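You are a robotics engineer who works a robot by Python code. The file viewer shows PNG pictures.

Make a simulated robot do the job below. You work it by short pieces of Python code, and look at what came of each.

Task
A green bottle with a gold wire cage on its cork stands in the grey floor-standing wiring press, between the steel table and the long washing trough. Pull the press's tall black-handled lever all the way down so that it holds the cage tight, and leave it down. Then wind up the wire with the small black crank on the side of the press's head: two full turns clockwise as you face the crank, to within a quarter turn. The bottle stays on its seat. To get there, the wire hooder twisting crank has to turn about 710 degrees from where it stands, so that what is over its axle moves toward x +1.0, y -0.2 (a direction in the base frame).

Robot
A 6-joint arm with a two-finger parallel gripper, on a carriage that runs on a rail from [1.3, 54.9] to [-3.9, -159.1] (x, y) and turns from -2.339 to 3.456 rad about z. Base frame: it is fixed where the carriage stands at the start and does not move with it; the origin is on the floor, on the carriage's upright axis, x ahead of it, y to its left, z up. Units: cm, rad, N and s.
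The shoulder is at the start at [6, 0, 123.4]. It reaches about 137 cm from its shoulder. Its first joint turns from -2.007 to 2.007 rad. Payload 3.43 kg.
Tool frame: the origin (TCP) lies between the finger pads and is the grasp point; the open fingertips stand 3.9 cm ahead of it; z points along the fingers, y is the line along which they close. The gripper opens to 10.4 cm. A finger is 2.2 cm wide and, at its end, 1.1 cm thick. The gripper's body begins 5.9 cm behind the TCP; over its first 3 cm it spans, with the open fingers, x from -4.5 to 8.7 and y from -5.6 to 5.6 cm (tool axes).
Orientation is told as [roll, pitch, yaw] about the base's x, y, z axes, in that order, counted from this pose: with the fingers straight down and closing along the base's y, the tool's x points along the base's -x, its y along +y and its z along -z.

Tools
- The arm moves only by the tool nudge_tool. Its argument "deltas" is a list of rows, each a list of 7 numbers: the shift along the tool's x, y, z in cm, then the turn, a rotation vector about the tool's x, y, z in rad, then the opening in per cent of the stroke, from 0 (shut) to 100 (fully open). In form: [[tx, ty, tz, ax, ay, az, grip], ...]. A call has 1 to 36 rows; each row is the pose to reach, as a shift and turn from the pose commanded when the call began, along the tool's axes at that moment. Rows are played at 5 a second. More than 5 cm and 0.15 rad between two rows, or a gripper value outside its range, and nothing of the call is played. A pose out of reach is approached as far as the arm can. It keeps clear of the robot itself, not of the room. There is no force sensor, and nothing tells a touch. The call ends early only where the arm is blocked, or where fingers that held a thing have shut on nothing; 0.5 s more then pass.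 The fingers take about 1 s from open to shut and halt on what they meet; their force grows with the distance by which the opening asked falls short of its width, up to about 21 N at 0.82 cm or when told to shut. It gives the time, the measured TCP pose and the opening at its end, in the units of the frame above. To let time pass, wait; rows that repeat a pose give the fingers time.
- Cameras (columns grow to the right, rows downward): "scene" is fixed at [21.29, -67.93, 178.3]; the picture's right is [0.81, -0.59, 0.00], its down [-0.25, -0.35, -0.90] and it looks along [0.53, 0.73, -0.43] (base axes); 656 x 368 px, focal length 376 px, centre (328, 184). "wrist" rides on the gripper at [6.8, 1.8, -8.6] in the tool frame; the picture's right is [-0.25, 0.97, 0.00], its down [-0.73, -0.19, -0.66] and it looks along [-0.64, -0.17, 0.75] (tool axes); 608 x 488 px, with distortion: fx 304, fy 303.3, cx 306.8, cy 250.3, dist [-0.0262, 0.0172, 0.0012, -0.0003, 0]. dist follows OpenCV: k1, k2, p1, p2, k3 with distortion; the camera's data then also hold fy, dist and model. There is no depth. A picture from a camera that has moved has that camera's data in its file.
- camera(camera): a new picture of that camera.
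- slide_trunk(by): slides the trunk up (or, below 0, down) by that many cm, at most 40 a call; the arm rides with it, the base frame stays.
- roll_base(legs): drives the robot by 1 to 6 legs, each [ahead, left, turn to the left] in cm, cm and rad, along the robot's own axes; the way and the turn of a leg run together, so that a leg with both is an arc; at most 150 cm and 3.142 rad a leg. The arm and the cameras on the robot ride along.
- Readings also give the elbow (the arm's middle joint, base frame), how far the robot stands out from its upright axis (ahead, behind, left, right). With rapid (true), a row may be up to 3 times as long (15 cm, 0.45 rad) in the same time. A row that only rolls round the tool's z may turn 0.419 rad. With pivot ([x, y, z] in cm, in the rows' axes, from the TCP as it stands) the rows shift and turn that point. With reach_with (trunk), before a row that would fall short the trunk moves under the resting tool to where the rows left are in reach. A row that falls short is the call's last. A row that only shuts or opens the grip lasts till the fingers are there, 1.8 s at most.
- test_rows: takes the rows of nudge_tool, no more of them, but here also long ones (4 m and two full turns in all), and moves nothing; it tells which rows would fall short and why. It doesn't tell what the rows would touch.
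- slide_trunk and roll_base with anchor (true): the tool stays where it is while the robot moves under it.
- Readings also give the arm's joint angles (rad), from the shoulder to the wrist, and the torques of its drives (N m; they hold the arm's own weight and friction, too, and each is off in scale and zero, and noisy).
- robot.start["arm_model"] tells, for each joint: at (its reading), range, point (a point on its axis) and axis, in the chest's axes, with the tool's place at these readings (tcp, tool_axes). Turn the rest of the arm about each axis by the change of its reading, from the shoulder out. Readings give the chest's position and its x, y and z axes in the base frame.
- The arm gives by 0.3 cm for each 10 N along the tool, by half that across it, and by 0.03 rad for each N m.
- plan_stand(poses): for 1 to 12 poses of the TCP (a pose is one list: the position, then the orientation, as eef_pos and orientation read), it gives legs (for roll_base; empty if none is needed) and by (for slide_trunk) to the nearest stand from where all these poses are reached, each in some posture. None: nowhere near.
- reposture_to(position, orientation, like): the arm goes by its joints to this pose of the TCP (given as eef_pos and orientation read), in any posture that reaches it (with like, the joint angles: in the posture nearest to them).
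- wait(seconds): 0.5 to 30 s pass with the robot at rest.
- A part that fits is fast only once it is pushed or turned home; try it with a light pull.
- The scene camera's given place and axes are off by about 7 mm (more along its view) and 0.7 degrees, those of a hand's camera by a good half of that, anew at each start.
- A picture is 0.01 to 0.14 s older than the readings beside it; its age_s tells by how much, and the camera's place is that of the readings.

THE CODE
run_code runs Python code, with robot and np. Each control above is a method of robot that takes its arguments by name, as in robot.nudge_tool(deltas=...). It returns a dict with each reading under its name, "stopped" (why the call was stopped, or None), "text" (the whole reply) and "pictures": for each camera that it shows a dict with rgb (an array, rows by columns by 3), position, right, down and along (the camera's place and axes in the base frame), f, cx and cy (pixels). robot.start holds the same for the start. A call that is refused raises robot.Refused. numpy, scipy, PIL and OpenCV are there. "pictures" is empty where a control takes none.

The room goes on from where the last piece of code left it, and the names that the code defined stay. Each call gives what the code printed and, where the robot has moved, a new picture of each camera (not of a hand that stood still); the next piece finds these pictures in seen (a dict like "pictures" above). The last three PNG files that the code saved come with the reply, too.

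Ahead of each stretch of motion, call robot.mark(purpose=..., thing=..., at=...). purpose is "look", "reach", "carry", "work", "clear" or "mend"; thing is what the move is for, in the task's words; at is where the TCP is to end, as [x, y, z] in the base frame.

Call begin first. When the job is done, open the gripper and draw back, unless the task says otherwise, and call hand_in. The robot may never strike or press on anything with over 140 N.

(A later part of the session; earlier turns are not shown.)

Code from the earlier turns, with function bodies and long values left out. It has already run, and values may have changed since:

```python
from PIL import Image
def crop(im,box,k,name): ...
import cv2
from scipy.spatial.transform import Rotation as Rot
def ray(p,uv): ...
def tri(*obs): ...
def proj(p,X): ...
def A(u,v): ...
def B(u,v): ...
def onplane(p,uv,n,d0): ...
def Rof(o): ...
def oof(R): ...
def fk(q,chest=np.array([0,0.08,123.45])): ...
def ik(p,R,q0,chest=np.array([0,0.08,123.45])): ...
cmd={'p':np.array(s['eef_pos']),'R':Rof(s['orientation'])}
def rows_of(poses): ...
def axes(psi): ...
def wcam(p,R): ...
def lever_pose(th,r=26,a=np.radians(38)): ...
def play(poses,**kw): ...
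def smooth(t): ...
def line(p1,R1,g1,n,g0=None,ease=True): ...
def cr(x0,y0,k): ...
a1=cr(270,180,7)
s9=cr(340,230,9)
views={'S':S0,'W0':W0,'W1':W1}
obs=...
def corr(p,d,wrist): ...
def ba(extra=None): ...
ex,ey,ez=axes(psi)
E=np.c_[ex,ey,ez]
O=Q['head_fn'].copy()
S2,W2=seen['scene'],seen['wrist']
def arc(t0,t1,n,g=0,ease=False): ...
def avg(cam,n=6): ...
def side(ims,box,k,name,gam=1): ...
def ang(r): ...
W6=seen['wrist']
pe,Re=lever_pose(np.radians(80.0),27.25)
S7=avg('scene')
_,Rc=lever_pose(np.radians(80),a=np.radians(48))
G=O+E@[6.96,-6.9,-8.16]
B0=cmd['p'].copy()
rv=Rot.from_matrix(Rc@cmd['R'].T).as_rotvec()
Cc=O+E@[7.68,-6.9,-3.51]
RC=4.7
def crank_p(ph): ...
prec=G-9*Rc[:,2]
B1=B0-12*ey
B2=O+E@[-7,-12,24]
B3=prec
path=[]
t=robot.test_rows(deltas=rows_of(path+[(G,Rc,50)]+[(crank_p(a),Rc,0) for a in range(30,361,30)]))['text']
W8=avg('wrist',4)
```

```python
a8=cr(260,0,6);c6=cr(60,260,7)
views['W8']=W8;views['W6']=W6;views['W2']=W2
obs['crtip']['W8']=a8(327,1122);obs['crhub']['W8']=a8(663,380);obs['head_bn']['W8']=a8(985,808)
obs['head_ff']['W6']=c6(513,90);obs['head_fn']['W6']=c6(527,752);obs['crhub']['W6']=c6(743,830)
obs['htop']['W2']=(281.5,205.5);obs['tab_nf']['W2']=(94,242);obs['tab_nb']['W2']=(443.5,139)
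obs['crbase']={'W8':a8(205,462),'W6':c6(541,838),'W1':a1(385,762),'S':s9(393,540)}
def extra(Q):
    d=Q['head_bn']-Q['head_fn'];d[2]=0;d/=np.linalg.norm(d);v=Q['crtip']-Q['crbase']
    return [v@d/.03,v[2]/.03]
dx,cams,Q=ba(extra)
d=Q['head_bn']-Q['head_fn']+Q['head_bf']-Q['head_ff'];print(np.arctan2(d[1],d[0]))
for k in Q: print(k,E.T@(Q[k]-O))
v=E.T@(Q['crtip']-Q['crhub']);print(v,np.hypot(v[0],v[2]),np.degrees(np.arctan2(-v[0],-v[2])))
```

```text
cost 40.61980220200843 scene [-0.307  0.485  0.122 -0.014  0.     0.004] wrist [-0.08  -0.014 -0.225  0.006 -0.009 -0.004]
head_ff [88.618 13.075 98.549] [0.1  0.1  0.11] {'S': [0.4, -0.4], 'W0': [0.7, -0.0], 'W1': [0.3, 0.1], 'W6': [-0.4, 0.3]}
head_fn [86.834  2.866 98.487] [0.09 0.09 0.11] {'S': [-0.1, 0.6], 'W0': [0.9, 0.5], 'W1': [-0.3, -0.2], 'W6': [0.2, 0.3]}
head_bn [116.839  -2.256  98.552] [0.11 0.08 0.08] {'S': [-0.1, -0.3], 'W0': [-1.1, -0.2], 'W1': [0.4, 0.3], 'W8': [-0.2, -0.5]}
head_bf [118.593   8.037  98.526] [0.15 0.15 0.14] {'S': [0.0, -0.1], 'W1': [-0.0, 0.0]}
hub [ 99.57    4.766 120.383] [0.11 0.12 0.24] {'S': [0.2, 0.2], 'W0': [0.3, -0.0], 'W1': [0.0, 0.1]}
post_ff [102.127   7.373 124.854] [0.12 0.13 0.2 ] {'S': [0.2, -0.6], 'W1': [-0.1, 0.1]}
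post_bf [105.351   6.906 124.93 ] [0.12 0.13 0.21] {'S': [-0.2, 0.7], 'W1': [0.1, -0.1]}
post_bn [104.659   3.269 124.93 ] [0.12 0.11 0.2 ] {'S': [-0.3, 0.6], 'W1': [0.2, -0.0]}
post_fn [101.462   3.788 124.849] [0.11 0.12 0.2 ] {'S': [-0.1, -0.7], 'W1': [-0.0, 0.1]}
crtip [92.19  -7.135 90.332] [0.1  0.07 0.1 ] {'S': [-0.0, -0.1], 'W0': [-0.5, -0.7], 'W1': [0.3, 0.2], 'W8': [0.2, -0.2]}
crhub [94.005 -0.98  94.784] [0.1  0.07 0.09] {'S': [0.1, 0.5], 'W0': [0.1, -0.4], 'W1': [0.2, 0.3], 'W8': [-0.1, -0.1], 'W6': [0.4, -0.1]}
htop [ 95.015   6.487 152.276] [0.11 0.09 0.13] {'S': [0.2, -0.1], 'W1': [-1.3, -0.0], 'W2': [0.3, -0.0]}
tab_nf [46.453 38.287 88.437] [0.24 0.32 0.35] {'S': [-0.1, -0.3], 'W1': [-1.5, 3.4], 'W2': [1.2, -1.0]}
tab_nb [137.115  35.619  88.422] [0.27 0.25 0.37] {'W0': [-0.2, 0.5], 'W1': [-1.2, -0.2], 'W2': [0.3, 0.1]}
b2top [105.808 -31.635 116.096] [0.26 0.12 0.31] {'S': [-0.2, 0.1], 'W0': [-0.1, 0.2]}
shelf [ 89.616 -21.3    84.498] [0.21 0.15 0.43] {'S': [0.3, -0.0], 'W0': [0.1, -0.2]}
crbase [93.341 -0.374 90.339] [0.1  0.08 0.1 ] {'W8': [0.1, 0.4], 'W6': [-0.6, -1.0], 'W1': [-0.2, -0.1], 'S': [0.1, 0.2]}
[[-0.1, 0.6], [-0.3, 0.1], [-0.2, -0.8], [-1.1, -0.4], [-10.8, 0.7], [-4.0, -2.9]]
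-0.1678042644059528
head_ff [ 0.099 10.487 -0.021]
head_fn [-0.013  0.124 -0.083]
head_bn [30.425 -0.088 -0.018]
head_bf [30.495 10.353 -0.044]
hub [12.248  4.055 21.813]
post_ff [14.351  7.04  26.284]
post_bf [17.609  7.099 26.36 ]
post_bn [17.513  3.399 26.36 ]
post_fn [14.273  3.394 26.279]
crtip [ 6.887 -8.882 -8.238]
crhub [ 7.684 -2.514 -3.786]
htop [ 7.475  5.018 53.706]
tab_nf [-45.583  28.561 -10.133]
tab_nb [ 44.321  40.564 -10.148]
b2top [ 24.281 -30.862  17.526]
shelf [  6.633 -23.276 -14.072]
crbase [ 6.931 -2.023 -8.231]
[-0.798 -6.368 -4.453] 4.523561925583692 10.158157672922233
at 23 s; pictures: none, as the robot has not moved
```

```python
psi=-0.167;ex,ey,ez=axes(psi);E=np.c_[ex,ey,ez]
Cc=Q['crhub']-4.3*ey;RC=4.51
G=crank_p(10)
bias=np.array([0.15,0.07,0.1])
robot.mark(purpose='reach',thing='small black crank',at=list(map(float,G)))
r8=play(line(G-bias,Rc,38,7,g0=50)+[(G-bias,Rc,0)])
```

```text
stopped None | pos [92.43, -5.01, 90.06] err [ 0.062  0.15  -0.183] [-0.001  0.004 -0.   ] w 1.99 
 q [0.239, 1.274, 0.0, 1.899, 2.328, 1.463, -1.477] tq [2.41, -92.57, -0.4, -8.53, -0.13, 2.43, -0.38]
at 25 s; pictures: scene, wrist
```

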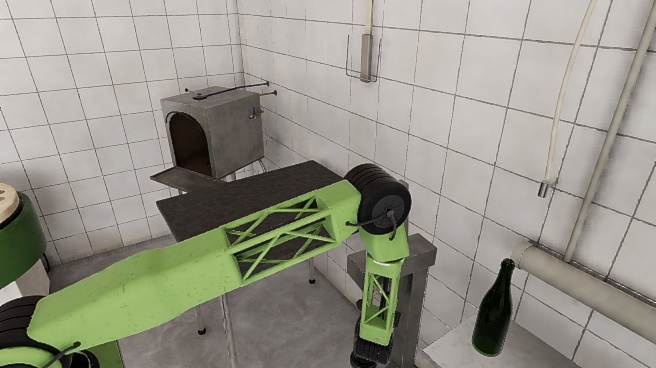

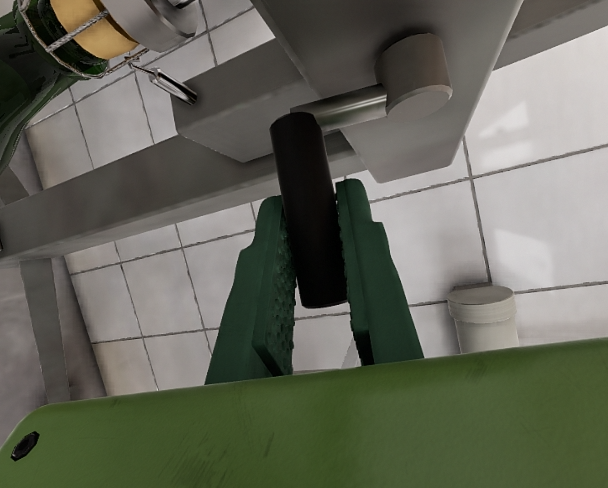

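```python
W9=seen['wrist']
bias=np.array([0.08,0.1,0.0])
def turn(a0,a1,step=16):
    n=int(np.ceil((a1-a0)/step));return [(crank_p(a)-bias,Rc,0) for a in np.linspace(a0,a1,n+1)[1:]]
robot.mark(purpose='work',thing='small black crank',at=list(map(float,crank_p(720))))
r9=play(turn(10,18)+turn(18,200,15))
```

```text
stopped None | pos [94.41, -5.65, 98.83] err [-0.321 -0.074 -0.192] [0.004 0.012 0.001] w 1.98 
 q [0.239, 1.15, 0.0, 1.923, 2.314, 1.386, -1.395] tq [-0.51, -101.13, -0.59, -19.67, 0.94, 4.82, -0.51]
at 28 s; pictures: scene, wrist
```

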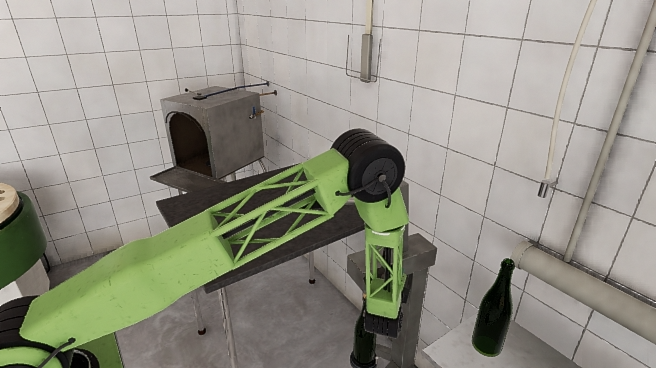

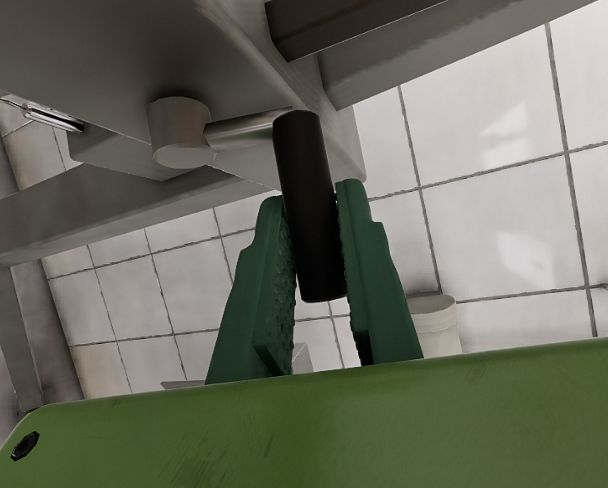

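```python
W10=seen['wrist']
bias=np.array([0.08,0.0,0.2])
r10=play(turn(200,560,16))
```

```text
stopped None | pos [94.39, -5.66, 98.87] err [-0.341 -0.184  0.048] [0.003 0.005 0.002] w 2.01 
 q [0.239, 1.152, 0.0, 1.922, 2.314, 1.393, -1.398] tq [-2.55, -90.02, -0.19, -13.96, 0.53, 2.15, -0.53]
at 33 s; pictures: scene, wrist
```

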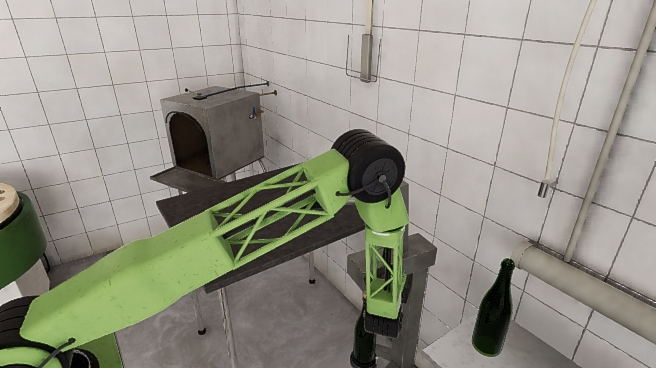

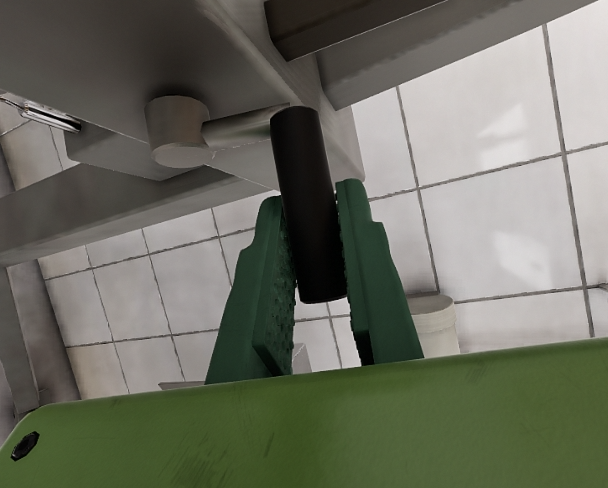

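```python
r11=play(turn(560,716,16)+turn(716,726,10))
W11=avg('wrist',3);c11=corr(W11,dx[6:],1)
I=np.array(Image.fromarray((255*(W11['rgb']/255)**.7).astype(np.uint8)).resize((1216,976),Image.BICUBIC))
for a in (-30,-15,0,15,30):
    u=proj(c11,crank_p(a)-2.07*ey)*2+.5;cv2.circle(I,tuple(int(x) for x in u),3,(255,0,0),-1);cv2.putText(I,str(a),(int(u[0])+6,int(u[1])),0,.5,(255,255,0))
u=proj(c11,Q['crhub'])*2+.5;cv2.circle(I,tuple(int(x) for x in u),3,(255,0,0),-1)
Image.fromarray(I).save('a.png')
```

```text
stopped None | pos [93.04, -5.45, 90.24] err [ 0.295 -0.308  0.141] [ 0.     0.007 -0.005] w 1.91 
 q [0.239, 1.274, 0.0, 1.885, 2.33, 1.447, -1.463] tq [-3.37, -85.54, -0.58, -2.18, -2.25, 2.22, -0.38]
at 36 s; pictures: scene, wrist, a.png
```

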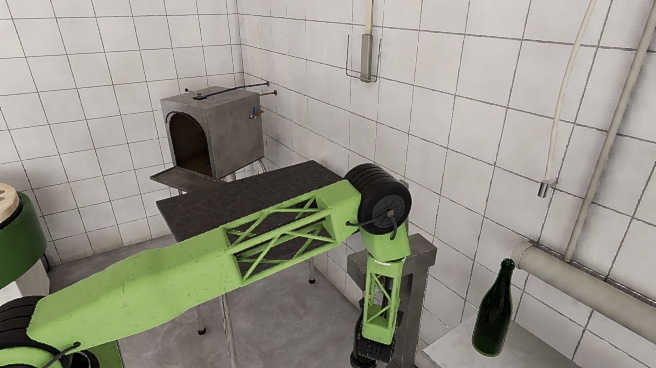

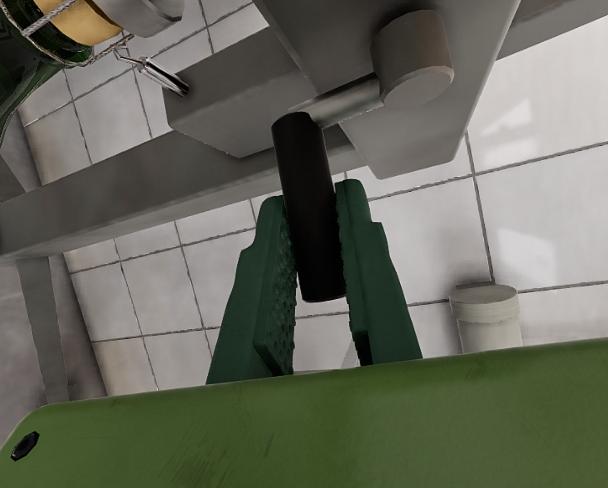

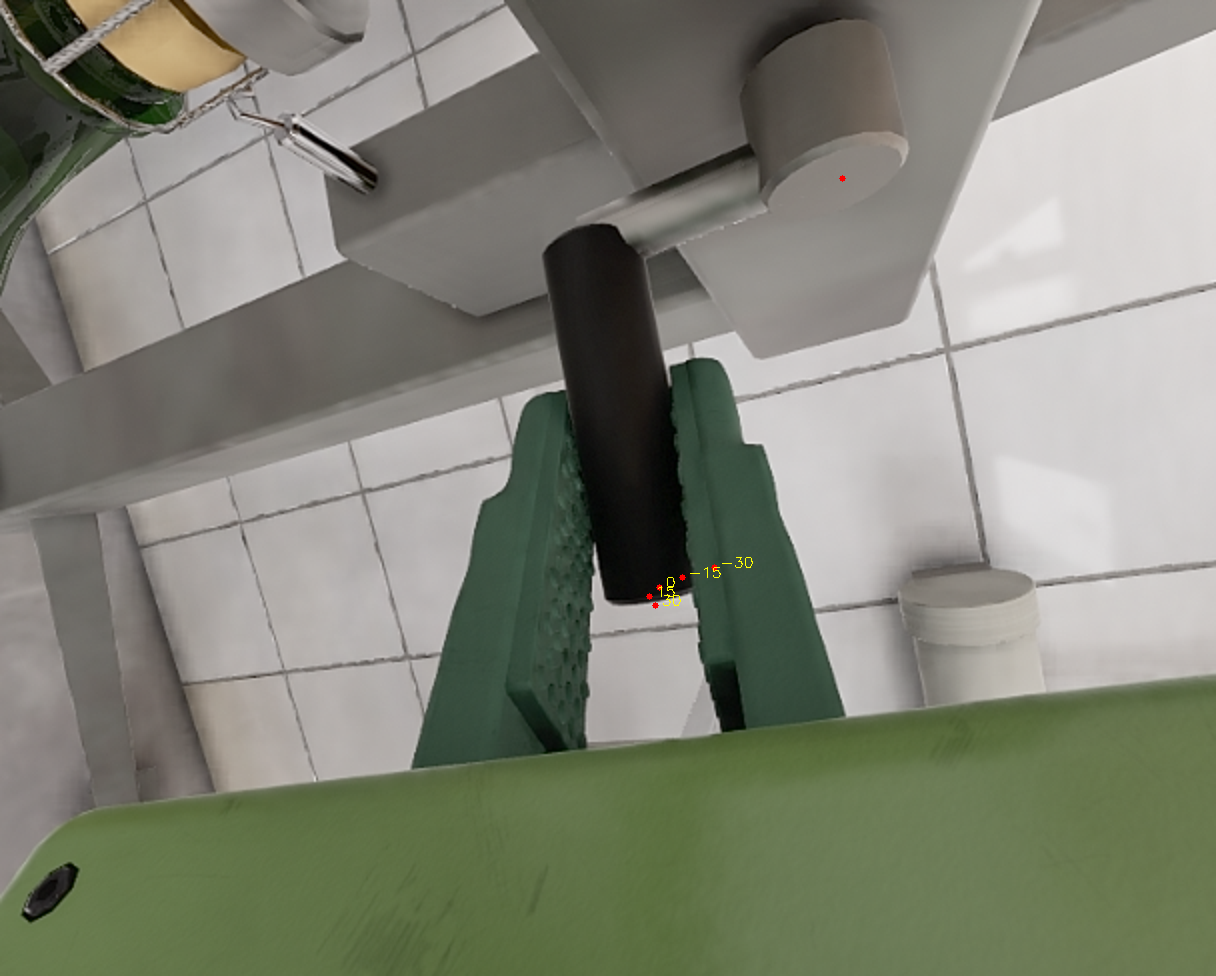

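```python
pn=np.array(r11['eef_pos'])-[.05,.05,0]
B0=pn;B1=pn-12*Rc[:,2];B2=O+E@[-9,-12.5,-3]
path=[(pn,Rc,50)]
for t in np.linspace(0,1,11)[1:]:
    u=smooth(t);path.append(((1-u)**2*B0+2*u*(1-u)*B1+u*u*B2,Rc,50+50*u))
t=robot.test_rows(deltas=rows_of(path))['text'];print(t)
if 'every row' in t:
    robot.mark(purpose='clear',thing='small black crank',at=list(map(float,B2)))
    r12=play(path)
    W12=avg('wrist',3);c12=corr(W12,dx[6:],1)
    I=np.array(Image.fromarray((255*(W12['rgb']/255)**.7).astype(np.uint8)).resize((1216,976),Image.BICUBIC))
    for a in (-30,0,30):
        u=proj(c12,crank_p(a)-2.07*ey)*2+.5;cv2.circle(I,tuple(int(x) for x in u),2,(255,0,0),-1)
    Image.fromarray(I).save('a.png')
    S12=avg('scene');side([S7['rgb'],S12['rgb']],(280,160,440,368),4,'b.png',.8)
```

```text
every row is in reach
stopped None | pos [75.92, -8.13, 95.46] err [ 0.045 -0.042 -0.11 ] [-0.003  0.004 -0.005] w 10.22 
 q [0.361, 1.211, 0.0, 2.264, 2.215, 1.641, -1.721] tq [1.39, -76.51, -0.38, 0.58, -0.68, 1.01, -0.27]
at 39 s; pictures: scene, wrist, a.png, b.png
```

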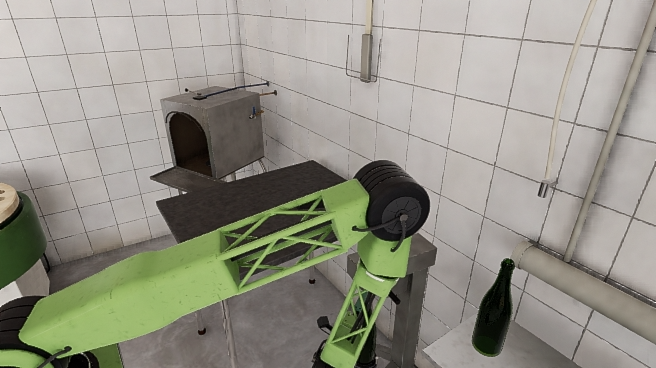

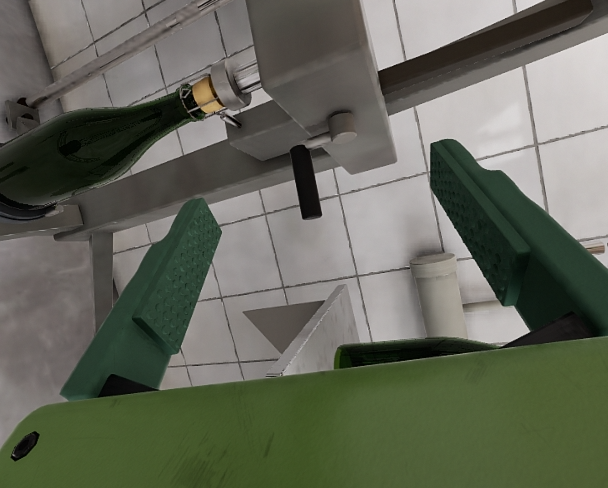

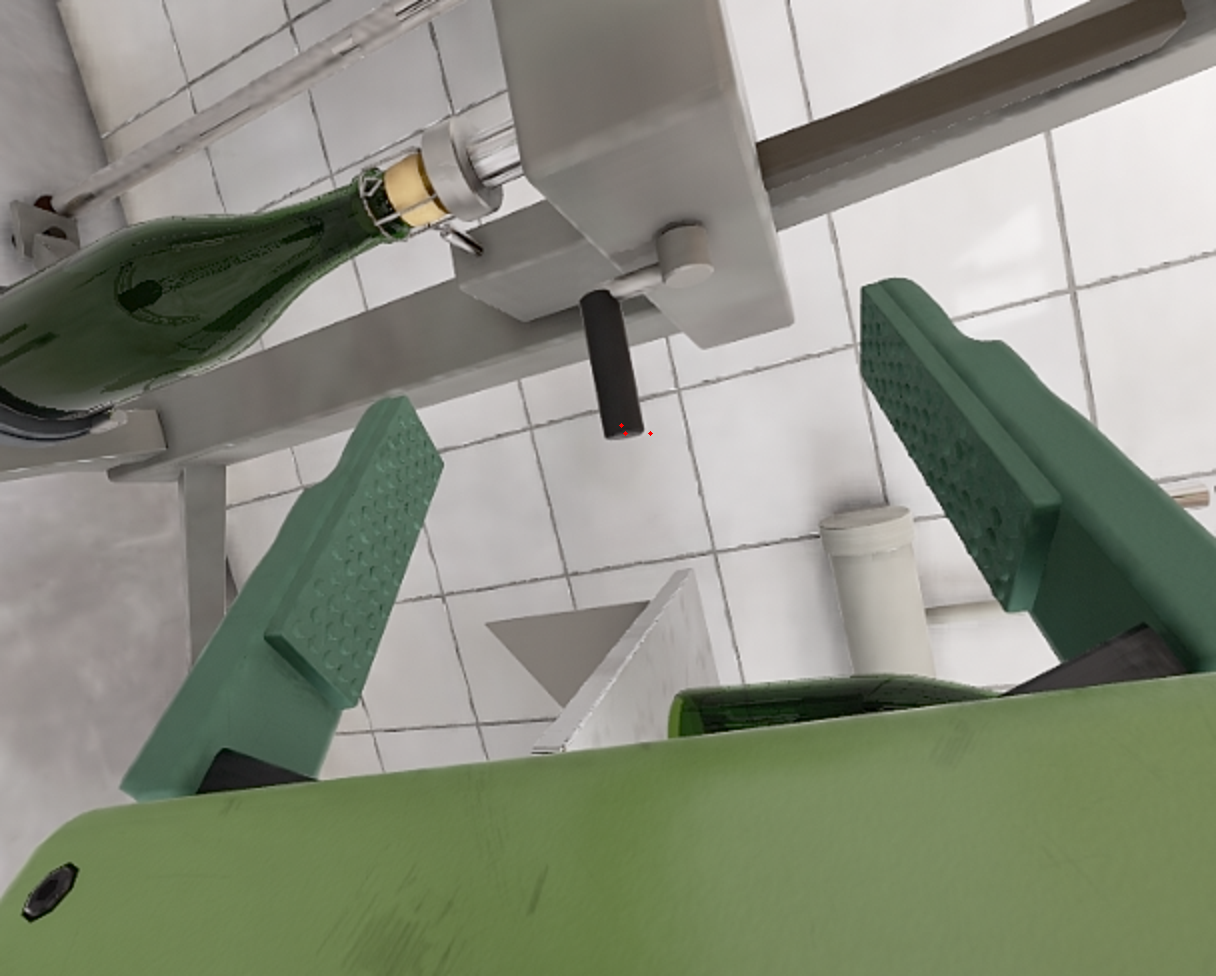

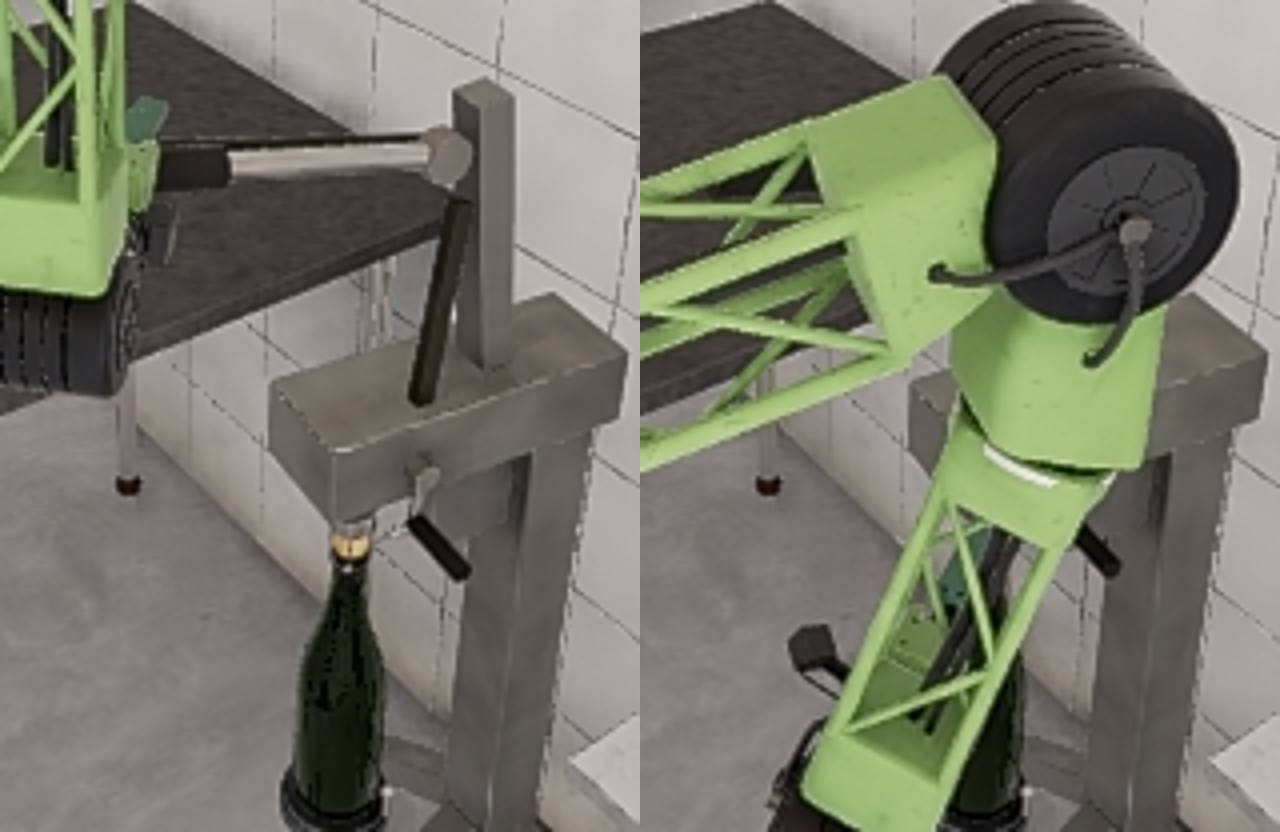

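```python
side([W9['rgb'],W11['rgb']],(20,0,220,110),4,'a.png',.7)
side([W12['rgb']],(170,45,275,135),10,'b.png',.7)
u=proj(cams['S'],lever_pose(np.radians(80),32.2)[0]);print(u)
side([S7['rgb'],S12['rgb']],(275,180,355,230),8,'c.png',.6)
```

```text
[297.689 205.093]
at 39 s; pictures: a.png, b.png, c.png
```

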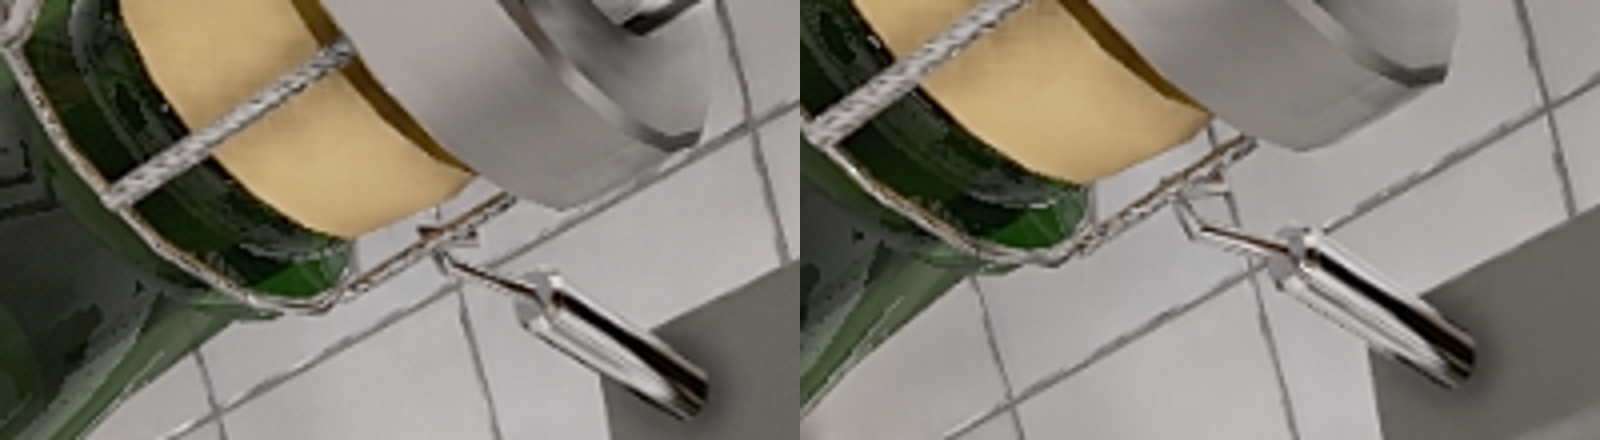

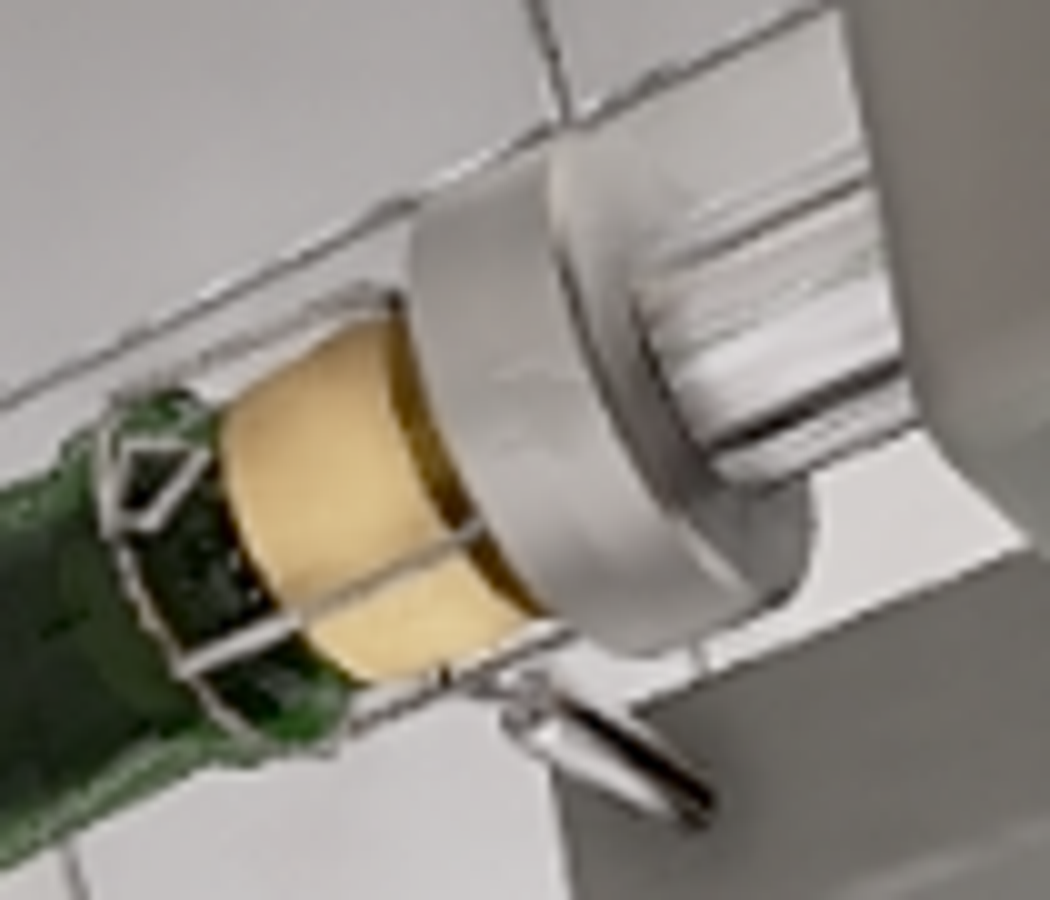

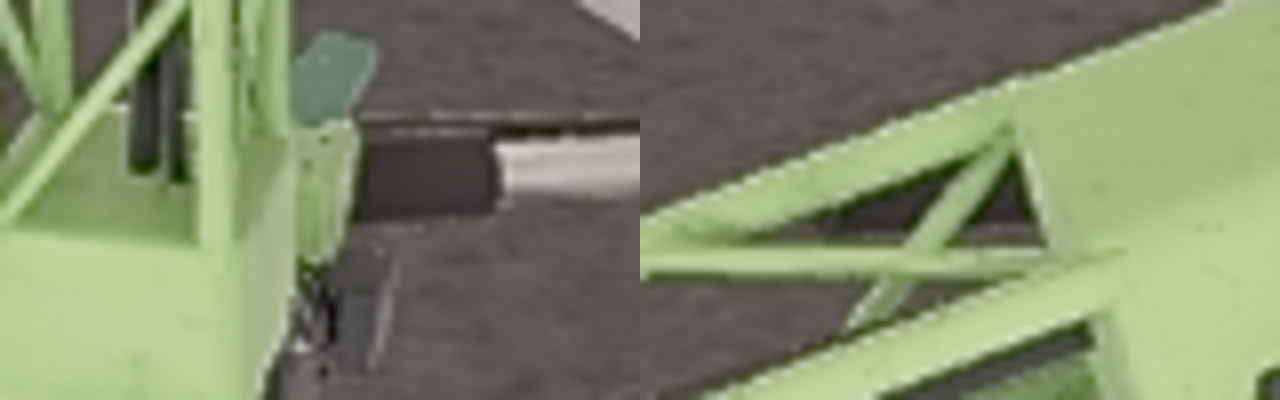

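Request:
hand_in()

```text
Handed in.
```

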